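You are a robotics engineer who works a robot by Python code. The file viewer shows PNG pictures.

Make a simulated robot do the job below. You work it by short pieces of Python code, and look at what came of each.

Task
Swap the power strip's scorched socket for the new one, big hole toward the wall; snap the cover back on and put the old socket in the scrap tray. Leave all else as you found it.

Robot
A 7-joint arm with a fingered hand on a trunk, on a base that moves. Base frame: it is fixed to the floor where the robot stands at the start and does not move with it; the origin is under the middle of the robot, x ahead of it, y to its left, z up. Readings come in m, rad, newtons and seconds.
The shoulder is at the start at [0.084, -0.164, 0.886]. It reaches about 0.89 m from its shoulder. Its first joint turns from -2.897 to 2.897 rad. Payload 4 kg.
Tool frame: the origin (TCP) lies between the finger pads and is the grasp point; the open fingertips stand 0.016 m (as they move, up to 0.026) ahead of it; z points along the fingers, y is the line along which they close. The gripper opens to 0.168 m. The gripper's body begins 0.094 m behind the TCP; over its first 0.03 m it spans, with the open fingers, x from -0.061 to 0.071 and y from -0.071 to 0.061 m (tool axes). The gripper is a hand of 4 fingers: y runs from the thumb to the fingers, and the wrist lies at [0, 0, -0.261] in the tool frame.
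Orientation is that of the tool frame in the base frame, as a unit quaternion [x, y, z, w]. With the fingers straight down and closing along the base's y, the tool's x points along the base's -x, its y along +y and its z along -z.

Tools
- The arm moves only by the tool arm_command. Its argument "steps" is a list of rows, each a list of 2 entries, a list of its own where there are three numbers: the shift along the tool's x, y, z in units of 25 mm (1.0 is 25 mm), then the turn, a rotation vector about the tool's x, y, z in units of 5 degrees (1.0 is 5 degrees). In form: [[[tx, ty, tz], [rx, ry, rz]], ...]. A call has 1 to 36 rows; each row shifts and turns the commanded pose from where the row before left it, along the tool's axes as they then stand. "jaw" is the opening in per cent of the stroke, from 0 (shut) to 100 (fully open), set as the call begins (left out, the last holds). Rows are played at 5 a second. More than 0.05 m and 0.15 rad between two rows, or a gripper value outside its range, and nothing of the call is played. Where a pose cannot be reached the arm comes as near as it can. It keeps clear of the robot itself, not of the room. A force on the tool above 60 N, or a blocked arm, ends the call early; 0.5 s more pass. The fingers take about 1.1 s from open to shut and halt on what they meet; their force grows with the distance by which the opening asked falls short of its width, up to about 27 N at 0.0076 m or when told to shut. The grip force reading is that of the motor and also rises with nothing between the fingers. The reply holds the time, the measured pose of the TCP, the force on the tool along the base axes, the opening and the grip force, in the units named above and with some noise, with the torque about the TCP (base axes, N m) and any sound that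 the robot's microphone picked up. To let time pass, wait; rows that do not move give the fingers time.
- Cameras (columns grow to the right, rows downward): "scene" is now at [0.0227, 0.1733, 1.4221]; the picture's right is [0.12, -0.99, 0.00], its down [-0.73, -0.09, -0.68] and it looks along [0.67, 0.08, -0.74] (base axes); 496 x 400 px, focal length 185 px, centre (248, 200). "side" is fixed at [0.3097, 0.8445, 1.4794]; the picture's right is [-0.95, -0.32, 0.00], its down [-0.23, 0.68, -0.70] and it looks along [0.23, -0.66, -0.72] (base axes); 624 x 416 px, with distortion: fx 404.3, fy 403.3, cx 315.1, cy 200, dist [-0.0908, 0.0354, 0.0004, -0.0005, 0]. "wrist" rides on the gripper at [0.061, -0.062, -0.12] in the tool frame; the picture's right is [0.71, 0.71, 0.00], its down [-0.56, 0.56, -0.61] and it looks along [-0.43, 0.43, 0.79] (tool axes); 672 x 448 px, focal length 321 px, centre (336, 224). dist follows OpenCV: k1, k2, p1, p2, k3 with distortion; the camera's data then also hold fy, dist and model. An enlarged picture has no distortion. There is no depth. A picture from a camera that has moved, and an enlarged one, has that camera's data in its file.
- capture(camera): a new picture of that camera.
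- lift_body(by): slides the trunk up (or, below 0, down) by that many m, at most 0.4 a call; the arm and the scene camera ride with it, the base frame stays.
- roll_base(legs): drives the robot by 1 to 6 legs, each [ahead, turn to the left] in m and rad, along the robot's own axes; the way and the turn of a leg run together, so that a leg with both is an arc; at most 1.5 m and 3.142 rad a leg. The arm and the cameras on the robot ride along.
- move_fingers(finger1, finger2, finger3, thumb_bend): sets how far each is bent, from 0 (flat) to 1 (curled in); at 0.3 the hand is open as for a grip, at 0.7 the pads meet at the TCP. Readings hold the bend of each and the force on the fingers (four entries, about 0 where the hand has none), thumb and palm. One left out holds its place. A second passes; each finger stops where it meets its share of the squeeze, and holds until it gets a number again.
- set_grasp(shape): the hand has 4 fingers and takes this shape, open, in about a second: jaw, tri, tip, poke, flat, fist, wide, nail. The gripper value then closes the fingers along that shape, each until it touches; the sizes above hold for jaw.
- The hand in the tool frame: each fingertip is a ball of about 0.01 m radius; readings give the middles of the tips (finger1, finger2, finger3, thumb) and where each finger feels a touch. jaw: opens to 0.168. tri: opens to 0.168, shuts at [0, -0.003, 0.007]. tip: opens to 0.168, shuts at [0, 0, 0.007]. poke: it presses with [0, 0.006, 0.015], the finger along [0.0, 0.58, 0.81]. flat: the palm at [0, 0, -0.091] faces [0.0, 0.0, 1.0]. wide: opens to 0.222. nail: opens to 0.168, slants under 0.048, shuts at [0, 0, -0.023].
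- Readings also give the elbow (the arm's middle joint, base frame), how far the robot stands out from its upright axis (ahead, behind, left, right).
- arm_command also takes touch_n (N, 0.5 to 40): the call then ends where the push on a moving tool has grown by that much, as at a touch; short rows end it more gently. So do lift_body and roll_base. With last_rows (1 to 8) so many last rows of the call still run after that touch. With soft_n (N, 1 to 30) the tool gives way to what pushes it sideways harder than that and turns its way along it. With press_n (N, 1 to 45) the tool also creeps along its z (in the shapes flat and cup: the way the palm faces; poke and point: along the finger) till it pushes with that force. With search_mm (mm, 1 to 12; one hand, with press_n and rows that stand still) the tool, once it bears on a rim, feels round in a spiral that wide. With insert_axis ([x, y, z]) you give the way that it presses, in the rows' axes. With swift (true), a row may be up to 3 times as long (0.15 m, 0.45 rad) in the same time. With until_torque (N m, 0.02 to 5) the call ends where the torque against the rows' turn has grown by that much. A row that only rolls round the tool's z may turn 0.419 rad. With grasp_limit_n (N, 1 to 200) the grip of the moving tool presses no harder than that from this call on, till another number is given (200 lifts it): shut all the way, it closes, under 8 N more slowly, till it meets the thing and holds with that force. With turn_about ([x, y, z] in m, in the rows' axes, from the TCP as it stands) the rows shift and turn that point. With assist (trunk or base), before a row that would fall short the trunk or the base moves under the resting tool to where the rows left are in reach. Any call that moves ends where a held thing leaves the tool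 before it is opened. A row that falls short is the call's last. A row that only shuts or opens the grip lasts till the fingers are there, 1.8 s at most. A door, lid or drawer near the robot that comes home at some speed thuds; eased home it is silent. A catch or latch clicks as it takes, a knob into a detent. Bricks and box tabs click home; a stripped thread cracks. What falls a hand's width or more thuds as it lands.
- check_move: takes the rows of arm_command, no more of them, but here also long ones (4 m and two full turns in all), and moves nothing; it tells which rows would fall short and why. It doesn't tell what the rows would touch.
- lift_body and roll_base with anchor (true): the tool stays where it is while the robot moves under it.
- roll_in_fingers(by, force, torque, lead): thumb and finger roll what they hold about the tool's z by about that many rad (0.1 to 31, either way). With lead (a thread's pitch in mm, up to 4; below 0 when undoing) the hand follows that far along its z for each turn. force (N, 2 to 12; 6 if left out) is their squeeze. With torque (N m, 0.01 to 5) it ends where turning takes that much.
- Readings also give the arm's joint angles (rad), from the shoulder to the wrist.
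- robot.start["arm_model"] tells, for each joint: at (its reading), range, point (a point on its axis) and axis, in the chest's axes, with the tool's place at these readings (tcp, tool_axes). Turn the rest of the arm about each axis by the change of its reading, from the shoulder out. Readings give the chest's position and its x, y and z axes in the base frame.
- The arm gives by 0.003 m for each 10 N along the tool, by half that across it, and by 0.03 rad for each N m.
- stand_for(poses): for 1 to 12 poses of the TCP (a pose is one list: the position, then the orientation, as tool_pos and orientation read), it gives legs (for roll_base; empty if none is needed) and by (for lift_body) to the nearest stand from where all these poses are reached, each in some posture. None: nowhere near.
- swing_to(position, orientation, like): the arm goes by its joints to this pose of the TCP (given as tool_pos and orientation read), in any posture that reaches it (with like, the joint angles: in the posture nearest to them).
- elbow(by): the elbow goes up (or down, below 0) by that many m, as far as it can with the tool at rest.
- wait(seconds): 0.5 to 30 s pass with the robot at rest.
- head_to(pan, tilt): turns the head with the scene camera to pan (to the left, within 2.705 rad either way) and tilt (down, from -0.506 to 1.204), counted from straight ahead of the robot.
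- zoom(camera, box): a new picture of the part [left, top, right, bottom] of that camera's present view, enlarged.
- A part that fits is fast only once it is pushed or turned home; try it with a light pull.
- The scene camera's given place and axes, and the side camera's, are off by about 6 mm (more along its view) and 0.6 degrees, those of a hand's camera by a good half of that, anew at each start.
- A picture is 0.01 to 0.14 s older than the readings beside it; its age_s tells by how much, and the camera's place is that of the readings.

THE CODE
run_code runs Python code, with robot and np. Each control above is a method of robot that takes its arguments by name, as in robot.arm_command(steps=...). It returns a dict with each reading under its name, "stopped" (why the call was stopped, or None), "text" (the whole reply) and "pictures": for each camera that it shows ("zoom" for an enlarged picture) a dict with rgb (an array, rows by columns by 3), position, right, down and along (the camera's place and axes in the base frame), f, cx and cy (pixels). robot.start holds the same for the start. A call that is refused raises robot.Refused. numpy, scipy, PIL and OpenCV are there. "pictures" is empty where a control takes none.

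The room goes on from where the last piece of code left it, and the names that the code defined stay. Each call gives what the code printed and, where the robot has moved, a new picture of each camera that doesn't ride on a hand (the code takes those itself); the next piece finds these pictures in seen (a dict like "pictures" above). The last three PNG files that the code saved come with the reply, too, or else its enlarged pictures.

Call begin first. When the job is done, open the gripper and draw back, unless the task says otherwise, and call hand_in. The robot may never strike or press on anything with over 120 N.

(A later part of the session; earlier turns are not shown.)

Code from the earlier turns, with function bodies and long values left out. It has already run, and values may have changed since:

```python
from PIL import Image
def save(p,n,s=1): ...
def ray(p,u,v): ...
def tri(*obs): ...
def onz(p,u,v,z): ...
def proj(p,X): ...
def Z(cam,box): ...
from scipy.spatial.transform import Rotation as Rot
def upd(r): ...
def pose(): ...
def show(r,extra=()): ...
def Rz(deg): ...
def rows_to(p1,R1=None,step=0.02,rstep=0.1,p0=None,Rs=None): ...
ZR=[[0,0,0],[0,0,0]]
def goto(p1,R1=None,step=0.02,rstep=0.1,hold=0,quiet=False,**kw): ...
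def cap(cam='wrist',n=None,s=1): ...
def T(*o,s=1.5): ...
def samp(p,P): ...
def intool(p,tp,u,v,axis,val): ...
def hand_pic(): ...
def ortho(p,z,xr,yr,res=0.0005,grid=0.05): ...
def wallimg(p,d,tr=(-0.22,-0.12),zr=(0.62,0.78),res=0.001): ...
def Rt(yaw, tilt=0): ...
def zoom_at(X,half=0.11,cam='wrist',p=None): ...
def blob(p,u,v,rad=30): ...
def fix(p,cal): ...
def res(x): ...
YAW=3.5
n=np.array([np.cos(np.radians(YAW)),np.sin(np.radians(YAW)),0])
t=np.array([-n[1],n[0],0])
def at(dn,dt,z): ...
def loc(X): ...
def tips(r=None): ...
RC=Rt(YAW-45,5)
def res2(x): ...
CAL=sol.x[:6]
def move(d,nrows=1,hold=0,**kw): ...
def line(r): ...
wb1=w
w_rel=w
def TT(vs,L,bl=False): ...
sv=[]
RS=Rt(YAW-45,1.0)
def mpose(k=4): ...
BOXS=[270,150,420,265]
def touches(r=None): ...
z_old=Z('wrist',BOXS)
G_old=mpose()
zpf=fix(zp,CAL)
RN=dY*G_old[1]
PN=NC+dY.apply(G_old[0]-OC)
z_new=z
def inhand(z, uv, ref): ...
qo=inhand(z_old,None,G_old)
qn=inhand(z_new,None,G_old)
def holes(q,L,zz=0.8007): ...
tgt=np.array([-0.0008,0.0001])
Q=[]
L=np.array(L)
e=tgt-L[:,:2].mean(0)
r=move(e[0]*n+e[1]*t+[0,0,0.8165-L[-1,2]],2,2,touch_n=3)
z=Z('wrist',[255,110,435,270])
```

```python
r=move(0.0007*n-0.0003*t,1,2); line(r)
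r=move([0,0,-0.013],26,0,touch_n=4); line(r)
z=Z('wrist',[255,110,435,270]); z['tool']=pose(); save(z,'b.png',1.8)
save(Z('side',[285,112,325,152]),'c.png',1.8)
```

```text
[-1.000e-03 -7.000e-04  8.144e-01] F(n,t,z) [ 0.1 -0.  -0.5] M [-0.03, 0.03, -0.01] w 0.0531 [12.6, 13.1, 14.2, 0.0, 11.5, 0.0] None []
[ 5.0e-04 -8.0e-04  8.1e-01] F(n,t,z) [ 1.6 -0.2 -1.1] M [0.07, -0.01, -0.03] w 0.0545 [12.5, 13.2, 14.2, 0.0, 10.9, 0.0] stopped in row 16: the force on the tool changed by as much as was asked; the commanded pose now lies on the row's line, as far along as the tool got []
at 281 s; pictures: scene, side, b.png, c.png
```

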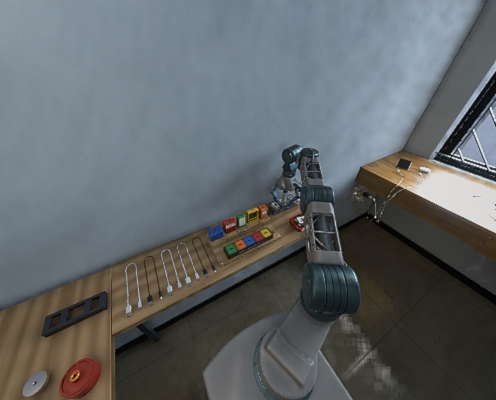

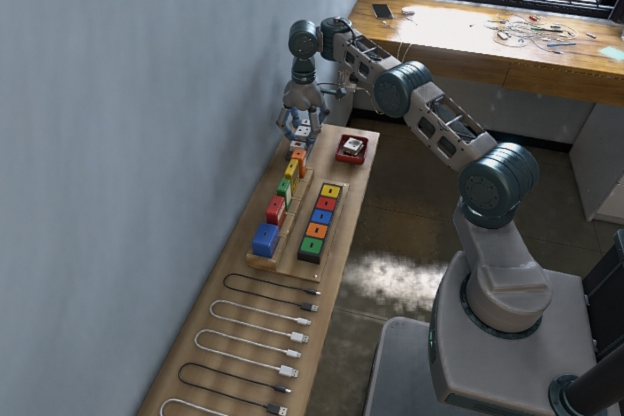

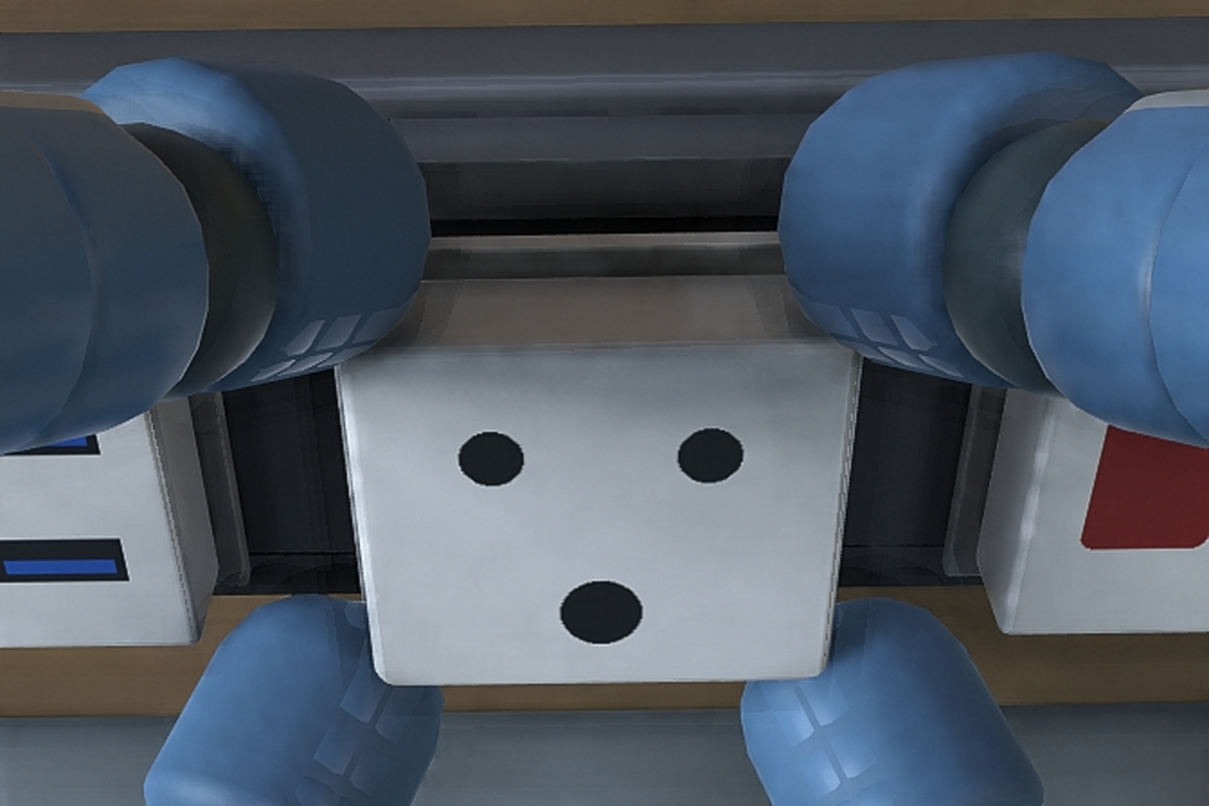

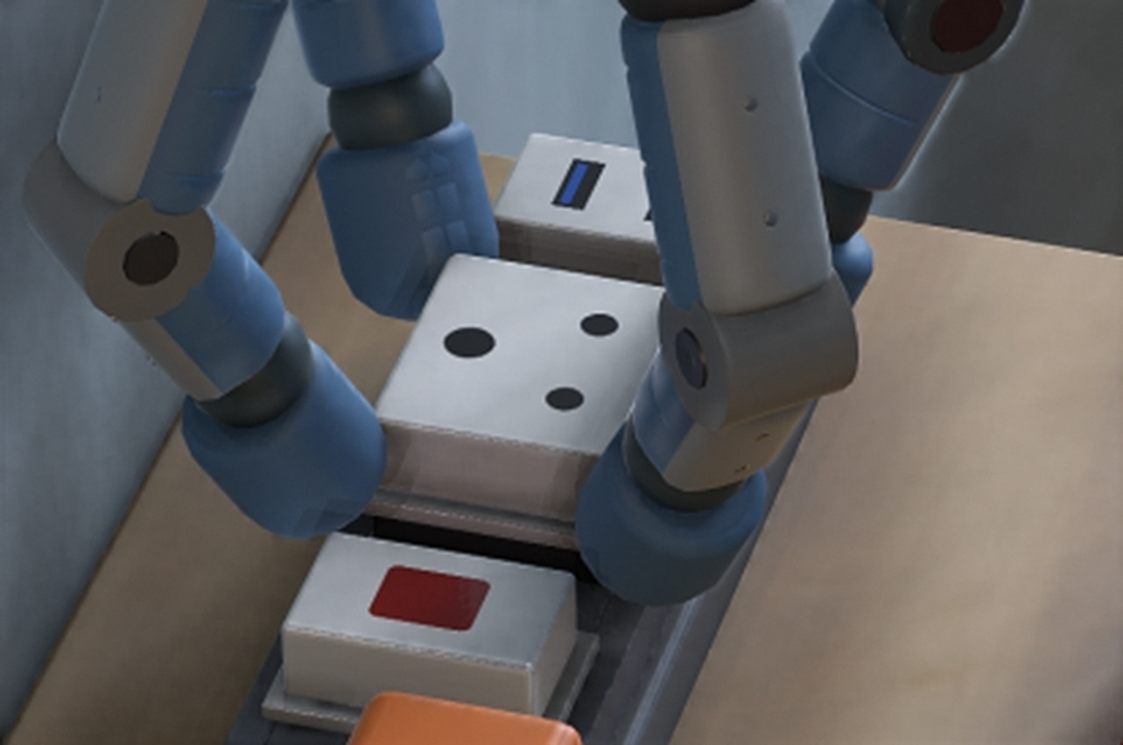

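```python
r=move(0.0003*n,1,2); line(r)
for i in range(8):
    r=move([0,0,-0.001],2,2); line(r)
    if r['stopped'] or r['mean force'][2]>14: break
z=Z('wrist',[255,110,435,270]); z['tool']=pose(); save(z,'b.png',1.8)
save(Z('side',[285,112,325,152]),'c.png',1.8)
print(touches())
```

```text
[ 5.0e-04 -8.0e-04  8.1e-01] F(n,t,z) [ 0.9 -0.2 -1.3] M [-0.01, -0.01, 0.03] w 0.0545 [12.6, 13.2, 14.1, 0.1, 10.8, 0.1] None []
[ 5.0e-04 -8.0e-04  8.1e-01] F(n,t,z) [ 0.4 -0.   0.1] M [-0.03, -0.04, -0.02] w 0.054 [13.0, 13.2, 13.8, 0.0, 10.7, 0.1] None []
[ 3.000e-04 -7.000e-04  8.099e-01] F(n,t,z) [ 2.3 -1.5  2.4] M [0.01, -0.02, 0.0] w 0.054 [12.2, 13.3, 14.8, 0.0, 10.3, 0.0] None []
[ 3.000e-04 -7.000e-04  8.096e-01] F(n,t,z) [ 2.7 -1.8  3.6] M [-0.02, -0.08, -0.02] w 0.0543 [12.5, 13.8, 15.1, 0.0, 10.5, 0.0] None []
[ 4.000e-04 -9.000e-04  8.077e-01] F(n,t,z) [0.6 0.  5.4] M [0.01, -0.03, 0.0] w 0.0544 [13.2, 13.3, 14.7, 0.1, 11.1, 0.0] None []
[ 3.000e-04 -1.000e-03  8.073e-01] F(n,t,z) [0.1 0.3 6. ] M [0.02, 0.01, -0.02] w 0.0544 [13.2, 13.3, 14.6, 0.1, 11.2, 0.0] None []
[4.000e-04 1.000e-04 8.066e-01] F(n,t,z) [ 0.6 -0.   7.7] M [0.02, -0.01, 0.01] w 0.0546 [13.5, 13.3, 15.0, 0.1, 10.9, 0.1] None []
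[4.000e-04 1.000e-04 8.064e-01] F(n,t,z) [0.6 0.1 8.2] M [0.0, 0.02, 0.01] w 0.0546 [14.0, 13.5, 15.0, 0.1, 11.0, 0.0] None []
[-1.200e-03 -5.000e-04  8.065e-01] F(n,t,z) [0.  0.1 9.3] M [0.02, -0.03, 0.01] w 0.0546 [14.2, 13.4, 15.3, 0.1, 11.1, 0.0] None []
[[-0.0205, 0.021, 0.8004], [0.0183, 0.0225, 0.8008], [0.0182, -0.0224, 0.8008], [-0.0191, -0.0219, 0.8004]]
at 292 s; pictures: scene, side, b.png, c.png
```

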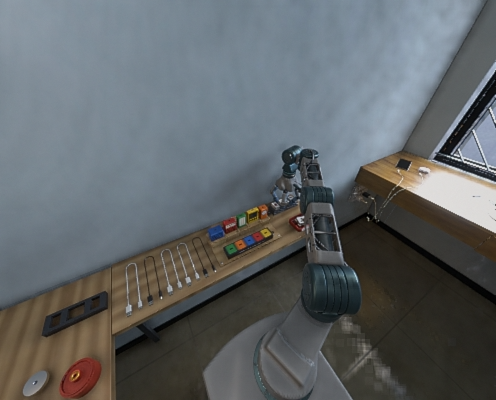

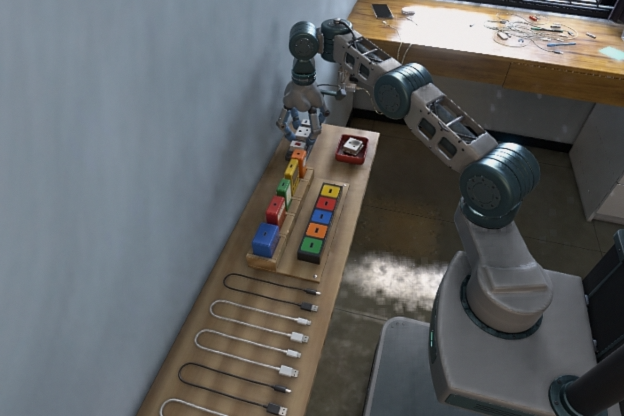

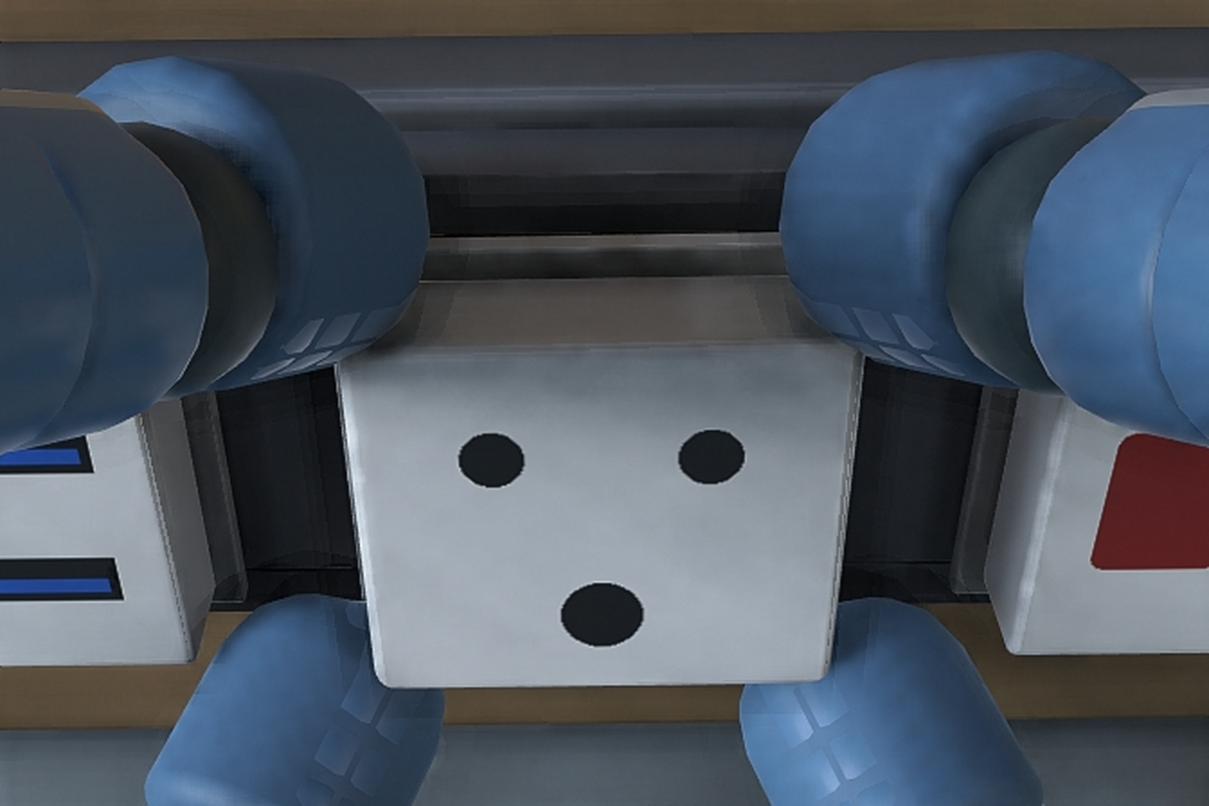

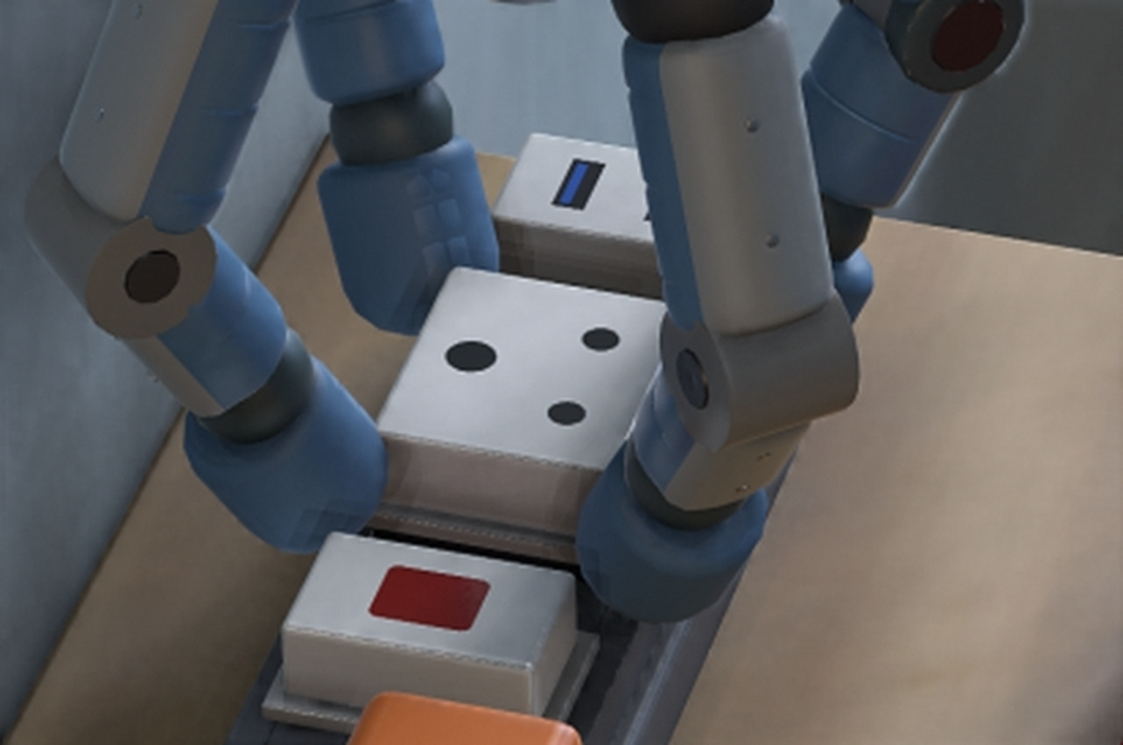

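```python
for i in range(10):
    r=move([0,0,-0.001],2,2); line(r)
    if r['stopped'] or r['mean force'][2]>22 or 'heard' in r['text']: break
z=Z('wrist',[255,110,435,270]); z['tool']=pose(); save(z,'b.png',1.8)
save(Z('side',[285,112,325,152]),'c.png',1.8)
print(touches())
```

```text
[-1.200e-03 -5.000e-04  8.063e-01] F(n,t,z) [ 0.1  0.3 10.2] M [0.02, -0.03, 0.0] w 0.0546 [14.3, 13.6, 15.3, 0.0, 11.3, 0.1] None []
[1.00e-03 1.00e-04 8.04e-01] F(n,t,z) [0.2 0.3 7.8] M [0.02, -0.02, -0.01] w 0.0546 [14.1, 13.5, 15.2, 0.1, 11.1, 0.0] None []
[9.000e-04 2.000e-04 8.037e-01] F(n,t,z) [ 2.1 -1.3  9.8] M [-0.05, 0.01, -0.02] w 0.0547 [13.3, 14.0, 15.3, 0.0, 12.5, 0.0] None ['heard: snap']
[[-0.0176, 0.0223, 0.798], [0.021, 0.0226, 0.7983], [0.0206, -0.0211, 0.7984], [-0.0179, -0.0222, 0.7947]]
at 296 s; pictures: scene, side, b.png, c.png
```

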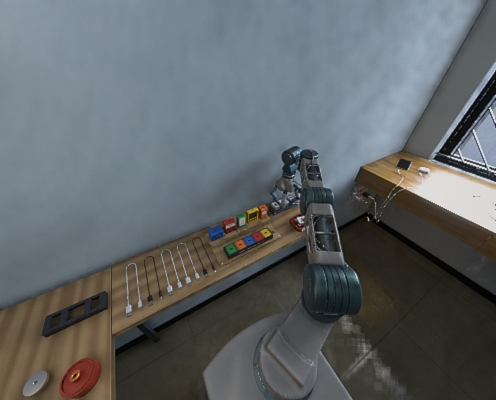

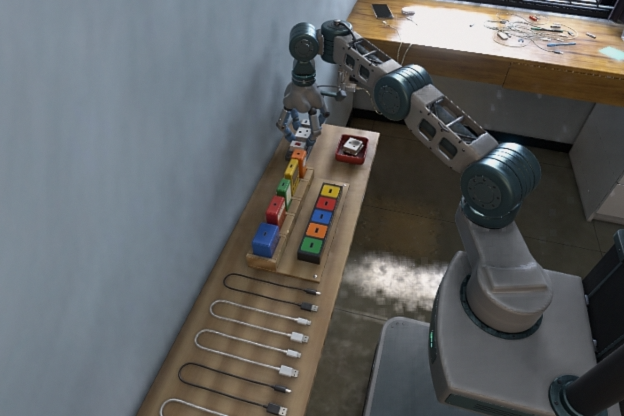

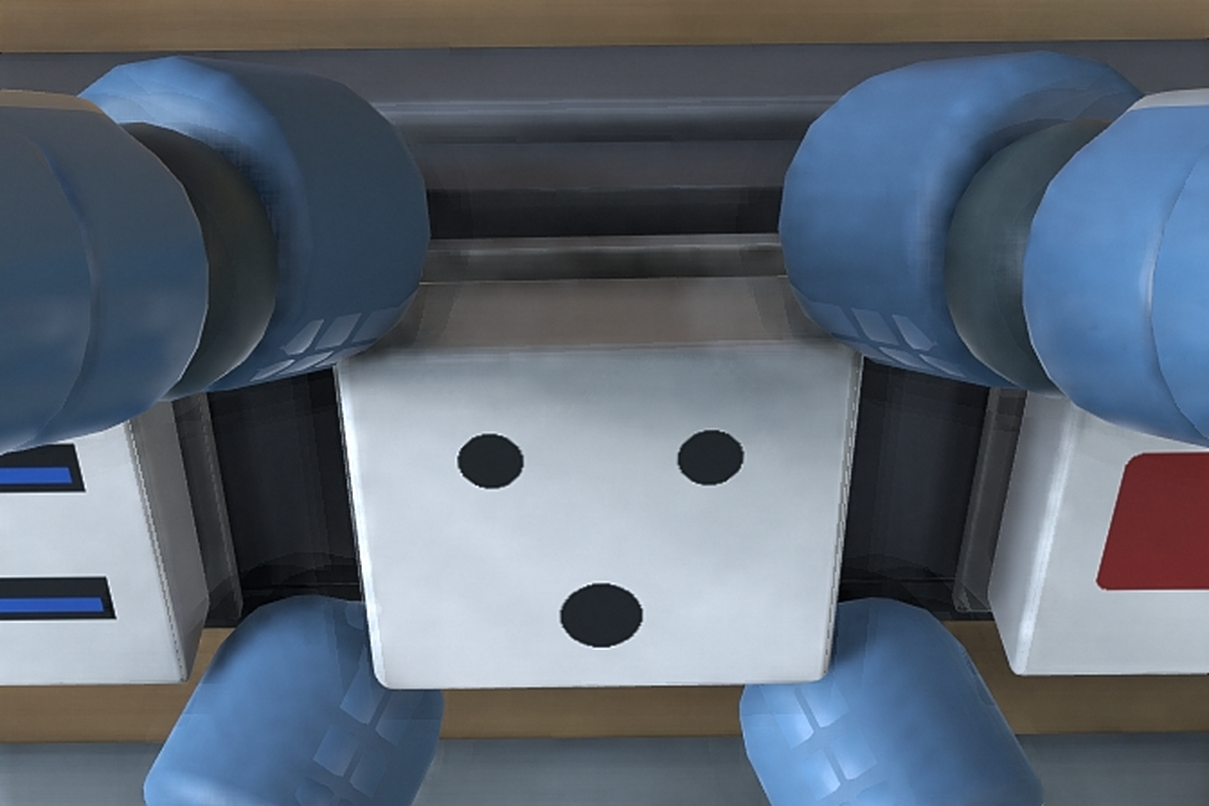

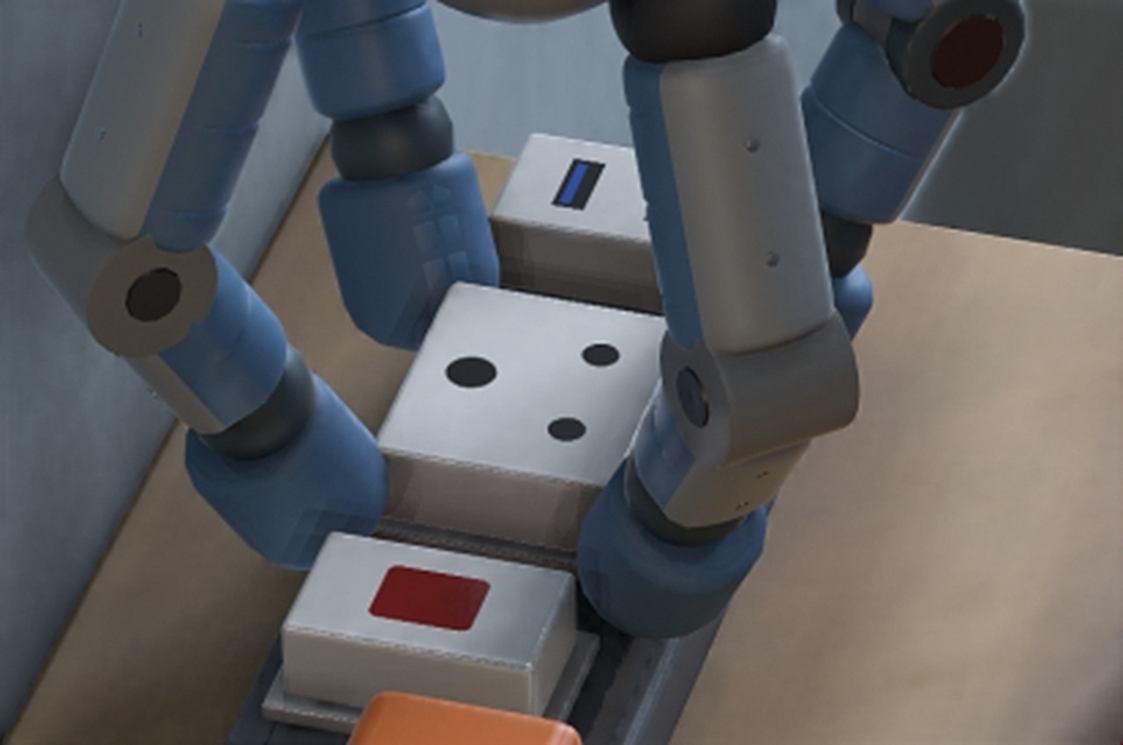

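```python
r=move([0,0,-0.0012],2,2); line(r)
r=move([0,0,0.0035],4,2); line(r)
r=upd(robot.arm_command(steps=[ZR]*4,jaw=41)); line(r); print(r.get('touch'))
r=move([0,0,0.008],4,1); line(r)
r=move([0,0,0.025],5,0); line(r)
r=goto(at(-0.04,0,0.86),RS,step=0.012,quiet=True)
r=goto(at(-0.06,0,0.84),Rt(YAW-45,15),hold=3,quiet=True,jaw=70); line(r)
z=zoom_at(at(0,0,0.79),0.07); z['tool']=pose(); 
Image.fromarray(np.vstack([sv[3]['rgb'],z['rgb']])).resize((1008,1344)).save('a.png')
save(Z('side',[275,105,345,175]),'c.png',1.5)
```

```text
[1.000e-03 2.000e-04 8.036e-01] F(n,t,z) [ 0.6 -0.2  9.9] M [-0.08, 0.07, 0.0] w 0.0547 [13.9, 13.7, 15.3, 0.0, 13.2, 0.0] None []
[1.000e-03 1.000e-04 8.037e-01] F(n,t,z) [-0.1  0.4  4.3] M [-0.01, -0.01, 0.0] w 0.0547 [13.6, 13.3, 14.5, 0.1, 11.5, 0.0] None []
[1.000e-03 1.000e-04 8.037e-01] F(n,t,z) [0.1 0.2 0.3] M [0.0, 0.02, -0.02] w 0.0672 [0.0, 0.1, 0.0, 0.1, 0.0, 0.0] None []
None
[-4.00e-04 -1.10e-03  8.09e-01] F(n,t,z) [-1.6 -0.5  0.3] M [-0.02, 0.03, 0.02] w 0.0676 [0.0, 0.0, 0.1, 0.0, 0.1, 0.0] None []
[4.000e-04 5.000e-04 8.339e-01] F(n,t,z) [ 0.6 -0.1  0.8] M [-0.01, 0.02, 0.02] w 0.0676 [0.1, 0.0, 0.1, 0.0, 0.1, 0.0] None []
[-0.0585  0.0017  0.8397] F(n,t,z) [0.3 0.3 0.3] M [-0.02, -0.02, -0.02] w 0.1191 [0.1, 0.1, 0.0, 0.0, 0.0, 0.0] None []
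at 307 s; pictures: scene, side, a.png, c.png
```

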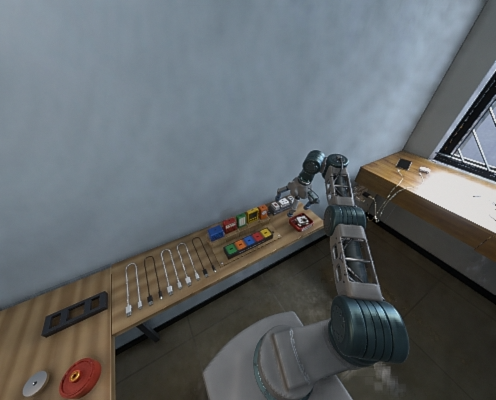

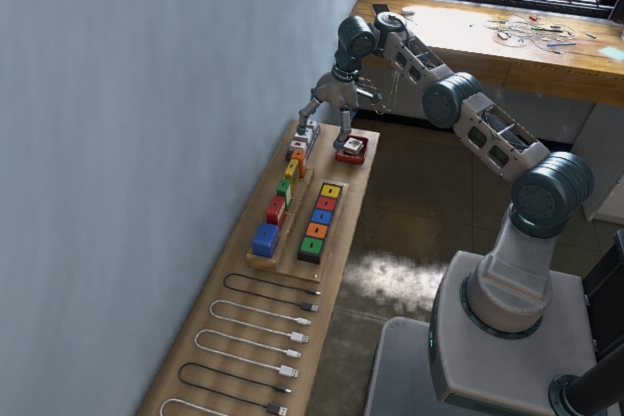

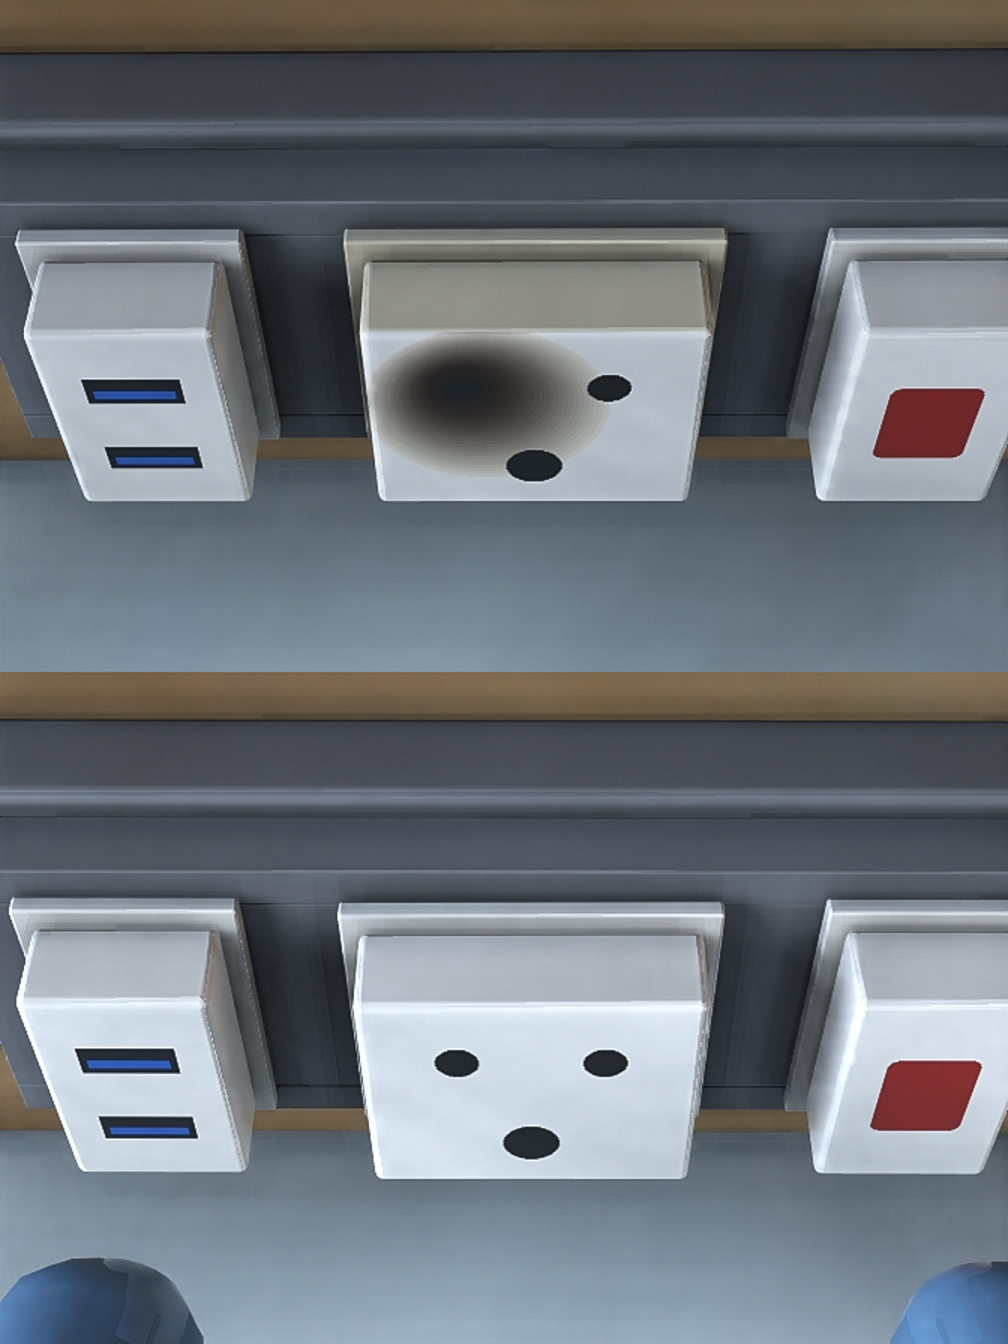

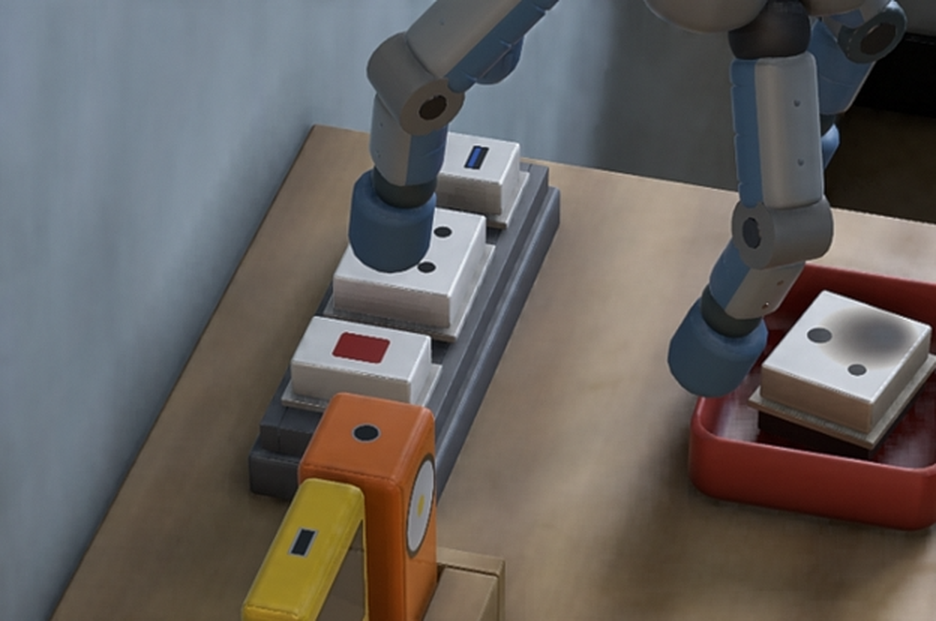

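```python
r=goto(at(-0.04,0,0.86),RS,step=0.012,quiet=True,jaw=10,hold=2); print(r['fingertips'])
r=goto(at(0.0,0,0.83),RS,step=0.008,quiet=True,hold=2)
r=goto(at(0.0005,0,0.812),RS,step=0.0008,quiet=True,touch_n=3); line(r); print(touches())
for i in range(10):
    r=move([0,0,-0.0015],2,2); line(r)
    if r['stopped'] or r['mean force'][2]>20: break
print(touches())
save(Z('side',[285,112,325,152]),'c.png',1.8)
```

```text
[[0.0224, 0.0002, 0.0055], [0.0004, 0.0228, 0.0073], [-0.0224, 0.0002, 0.0073], [-0.0006, -0.0202, 0.0069]]
[-0.001   0.0009  0.8214] F(n,t,z) [0.  0.  1.4] M [0.01, -0.01, 0.04] w 0.0173 [0.2, 0.0, 0.0, 0.0, 0.6, 0.0] stopped in row 16: the force on the tool changed by as much as was asked; the commanded pose now lies on the row's line, as far along as the tool got []
[None, None, None, [-0.016, -0.0089, 0.8029]]
[-8.000e-04  1.200e-03  8.214e-01] F(n,t,z) [ 0.2 -1.5  2.5] M [-0.06, 0.02, 0.0] w 0.017 [0.0, 0.0, 1.3, 0.1, 1.2, 0.0] None []
[-4.000e-04  4.000e-04  8.207e-01] F(n,t,z) [-0.3 -0.1  5.2] M [-0.03, -0.02, 0.01] w 0.0175 [0.9, 1.8, 2.5, 0.1, 0.8, 0.1] None []
[0.001  0.0014 0.8202] F(n,t,z) [ 0.9 -0.2  7. ] M [0.02, -0.04, -0.01] w 0.0184 [1.5, 2.6, 1.7, 0.0, 0.7, 0.0] None []
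[8.000e-04 1.100e-03 8.204e-01] F(n,t,z) [-0.4 -1.   9.6] M [-0.07, -0.02, 0.01] w 0.0163 [3.1, 0.0, 4.6, 0.0, 1.7, 0.0] None []
[8.000e-04 1.100e-03 8.202e-01] F(n,t,z) [ 0.3 -0.8 10.8] M [-0.05, 0.13, 0.03] w 0.0175 [3.7, 0.5, 0.7, 0.0, 5.9, 0.0] None []
[8.000e-04 1.200e-03 8.202e-01] F(n,t,z) [ 0.7 -2.3 15.4] M [-0.15, 0.1, 0.01] w 0.0173 [2.6, 0.1, 3.3, 0.0, 9.3, 0.0] None []
[7.000e-04 1.200e-03 8.203e-01] F(n,t,z) [ 0.3 -1.2 19.4] M [-0.1, 0.22, 0.07] w 0.0163 [7.0, 0.0, 2.2, 0.0, 10.3, 0.0] None []
[5.0e-04 1.5e-03 8.2e-01] F(n,t,z) [-0.7  0.1 21.6] M [-0.07, 0.27, 0.0] w 0.0176 [6.9, 0.1, 0.5, 0.1, 13.7, 0.1] None []
[[-0.0144, 0.0117, 0.8028], None, [0.0107, -0.0159, 0.8026], [-0.0131, -0.0098, 0.8025]]
at 322 s; pictures: scene, side, c.png
```

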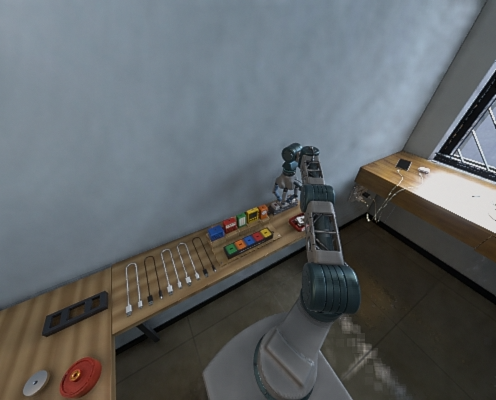

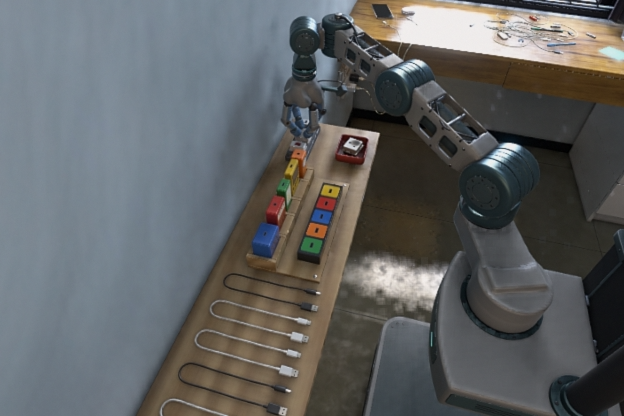

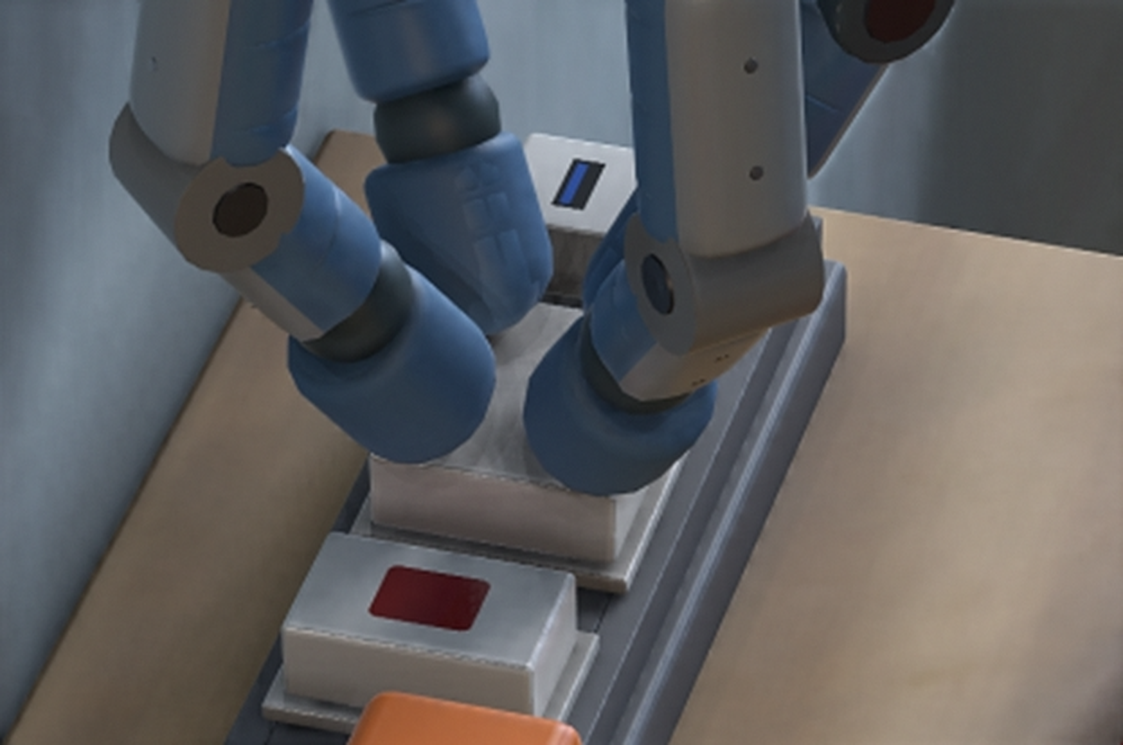

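```python
r=move([0,0,0.016],8,1); line(r)
r=move([0,0,0.02],4,0); line(r)
r=goto(at(-0.04,0,0.865),RS,step=0.012,quiet=True)
r=goto(at(-0.06,0,0.84),Rt(YAW-45,15),hold=3,quiet=True,jaw=70); line(r)
z=zoom_at(at(0,0,0.79),0.07); z['tool']=pose(); 
Image.fromarray(np.vstack([sv[3]['rgb'],z['rgb']])).resize((1008,1344)).save('a.png')
r=goto(at(-0.10,0,0.93),RC,quiet=True,jaw=61)
save(Z('side',[275,105,345,175]),'c.png',1.5)
```

```text
[-3.000e-04  1.000e-03  8.256e-01] F(n,t,z) [ 0.2 -0.6  1.2] M [-0.01, -0.01, 0.01] w 0.0162 [0.0, 0.1, 0.1, 0.0, 0.0, 0.0] None []
[-0.0014  0.0014  0.8456] F(n,t,z) [-0.7 -0.5  0.5] M [0.03, -0.01, 0.01] w 0.0162 [0.0, 0.0, 0.0, 0.1, 0.0, 0.0] None []
[-6.110e-02 -1.000e-04  8.397e-01] F(n,t,z) [-0.3  0.2  0.1] M [0.0, 0.0, -0.01] w 0.1182 [0.0, 0.0, 0.0, 0.0, 0.1, 0.0] None []
at 329 s; pictures: scene, side, a.png, c.png
```

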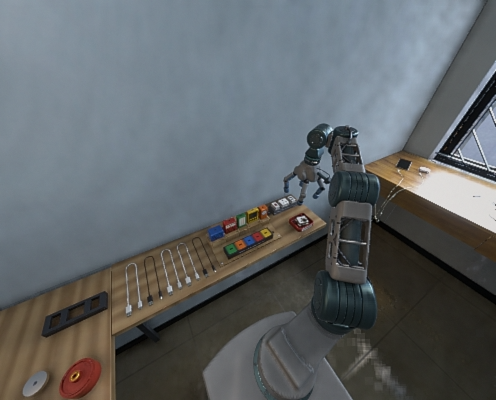

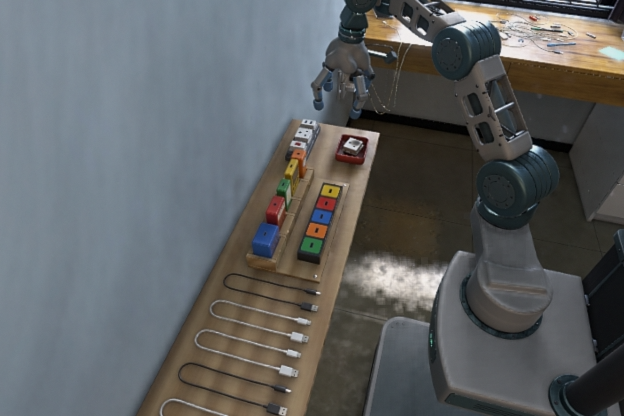

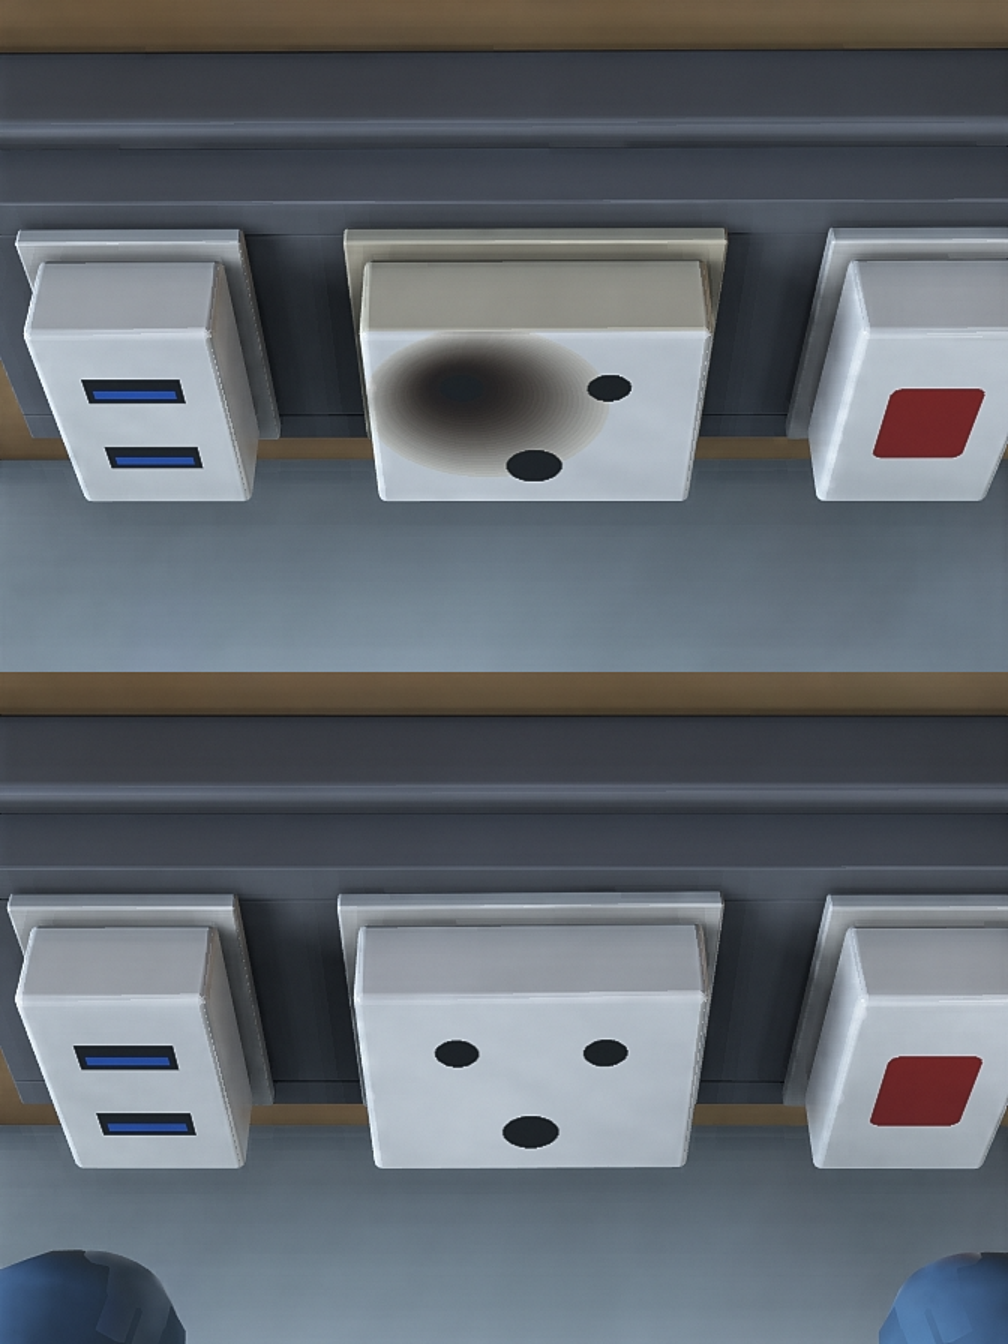

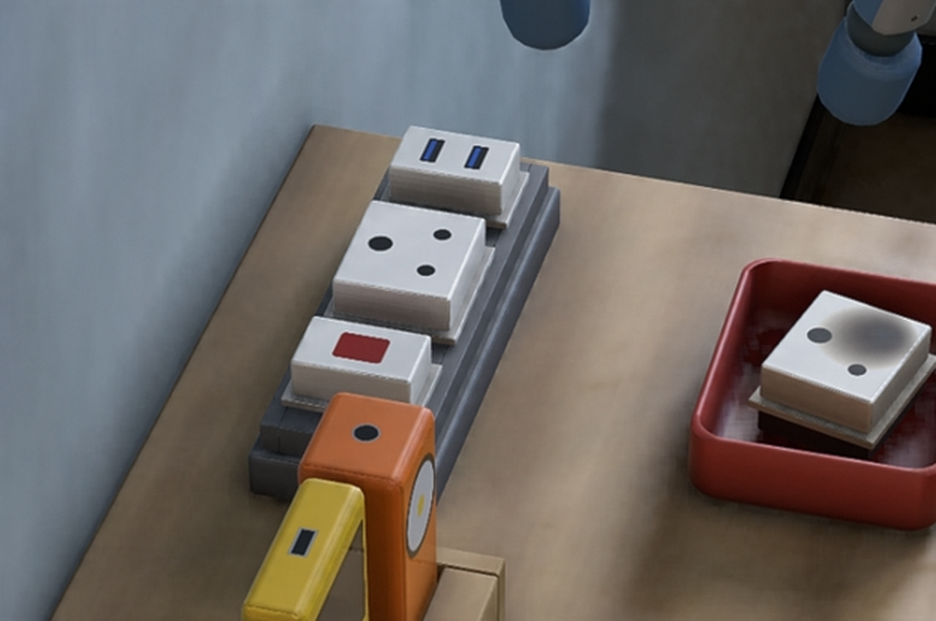

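```python
r=goto([0.487,0.885,0.93],RC,step=0.03,quiet=True); line(r)
r=goto([0.487,0.885,0.815],RC,step=0.012,hold=2,quiet=True)
r=goto([0.487,0.8847,0.7815],RC,step=0.002,hold=3,touch_n=2.5); print(r['finger forces'],tips().round(4))
w=cap('wrist'); 
Image.fromarray(np.vstack([w_rel['rgb'],w['rgb']])).resize((1008,1344)).save('a.png')
```

```text
[-0.0837  0.8909  0.9308] F(n,t,z) [ 0.4 -0.1 -0.8] M [-0.01, 0.01, 0.02] w 0.1026 [0.0, 0.0, 0.0, 0.0, 0.1, 0.0] None []
{'stopped': None, 'time': 342.5, 'tool_pos': [0.4891, 0.886, 0.7818], 'orientation': [0.352, 0.935, 0.017, 0.039], 'force': [-0.5, 0.0, 0.7], 'moment': [0.04, 0.01, 0.03], 'gripper_width': 0.1026, 'finger_force': 0.0}
[0.0, 0.1, 0.0, 0.1, 0.1, 0.0] [[0.445  0.9253 0.7713]
 [0.5296 0.9312 0.7784]
 [0.5339 0.8461 0.7789]
 [0.4496 0.8405 0.7712]]
at 343 s; pictures: scene, side, a.png
```

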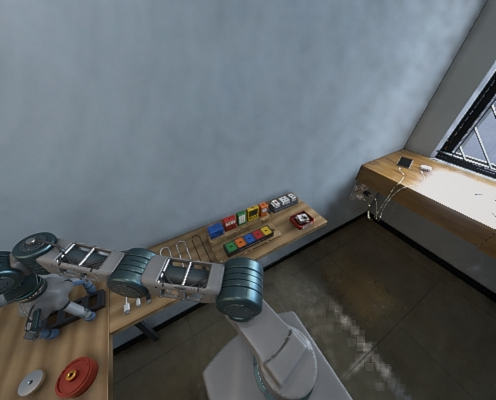

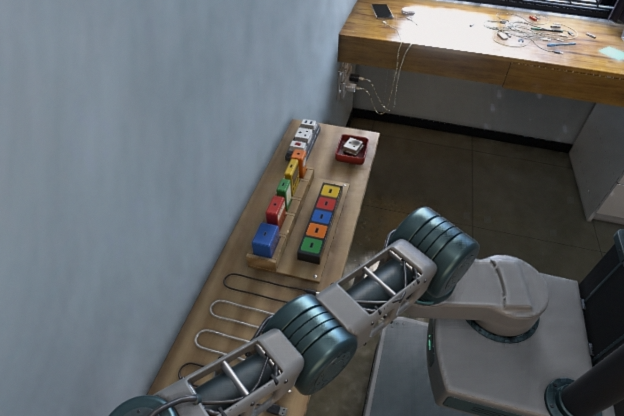

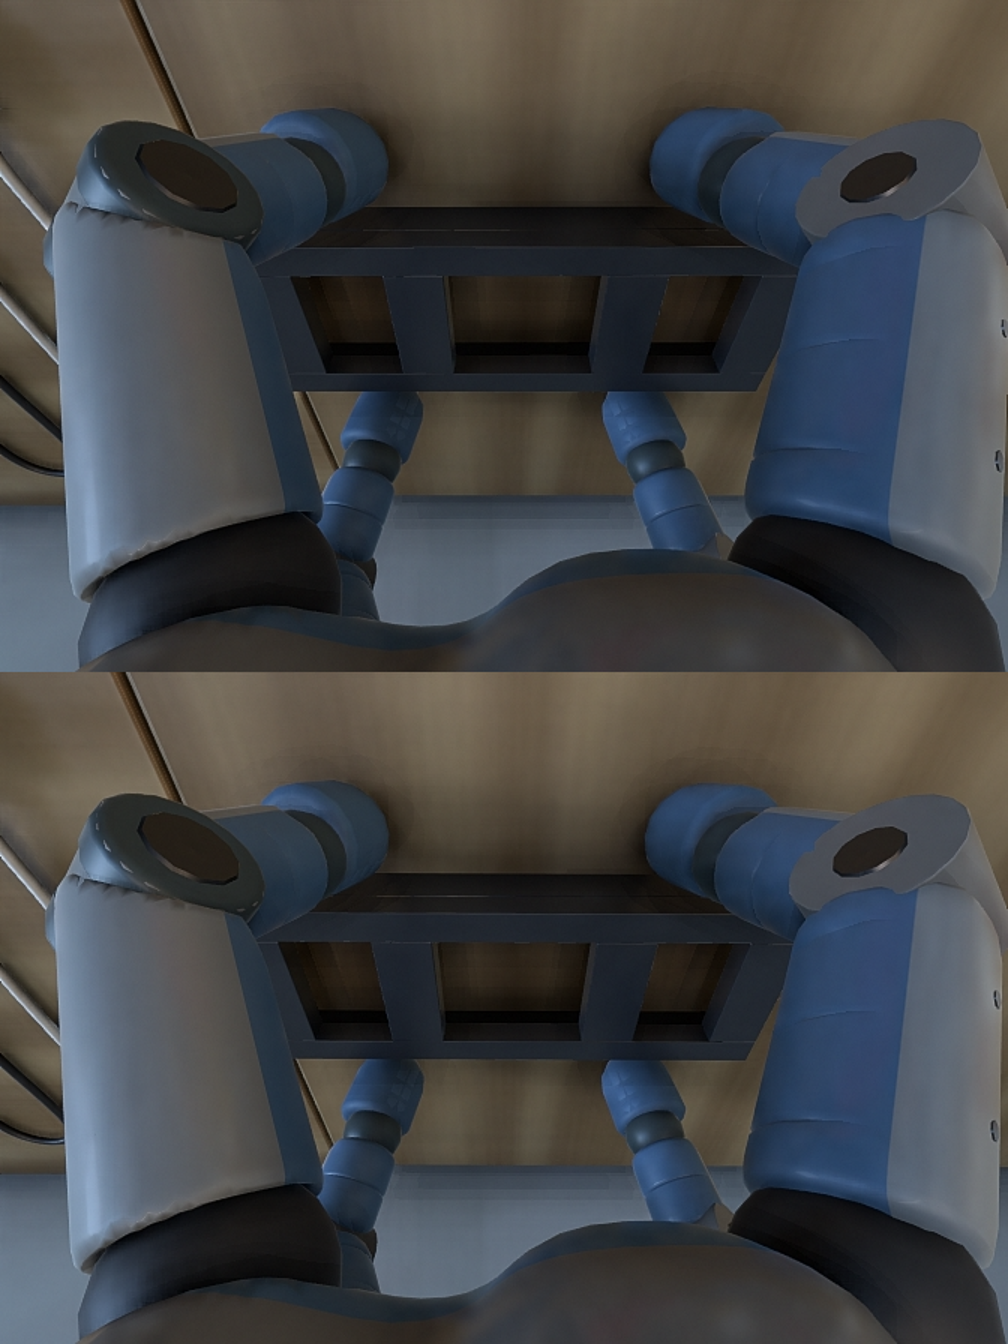

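```python
r=move(-0.001*n-0.0007*t,1,2); line(r)
r=upd(robot.arm_command(steps=[ZR]*8,jaw=0,grasp_limit_n=24)); line(r); print(r['fingertips'],r.get('touch'))
r=move([0,0,0.02],8,1); line(r)
w=cap('wrist'); w_c2=w
Image.fromarray(np.vstack([wb1['rgb'],w['rgb']])).resize((1008,1344)).save('a.png')
```

```text
[-0.0873  0.8946  0.7822] F(n,t,z) [-0.2  0.2 -0.1] M [-0.01, -0.01, 0.02] w 0.1026 [0.1, 0.1, 0.0, 0.0, 0.1, 0.0] None []
[-0.0873  0.8947  0.782 ] F(n,t,z) [0.1 0.  0. ] M [0.0, 0.03, -0.01] w 0.0819 [20.9, 21.6, 22.0, 0.1, 22.7, 0.0] None []
[[0.0498, 0.0001, 0.0061], [-0.0003, 0.0496, 0.0058], [-0.0501, -0.0003, 0.006], [-0.0001, -0.0503, 0.006]] [[0.0455, 0.0031, 0.0068], [0.0034, 0.046, 0.0059], [-0.0455, -0.0042, 0.0061], [-0.0035, -0.0453, 0.0053]]
[-0.0869  0.8936  0.803 ] F(n,t,z) [-0.1 -0.9  0.7] M [0.0, 0.02, -0.01] w 0.0819 [21.1, 21.8, 22.2, 0.0, 22.9, 0.0] None []
at 348 s; pictures: scene, side, a.png
```

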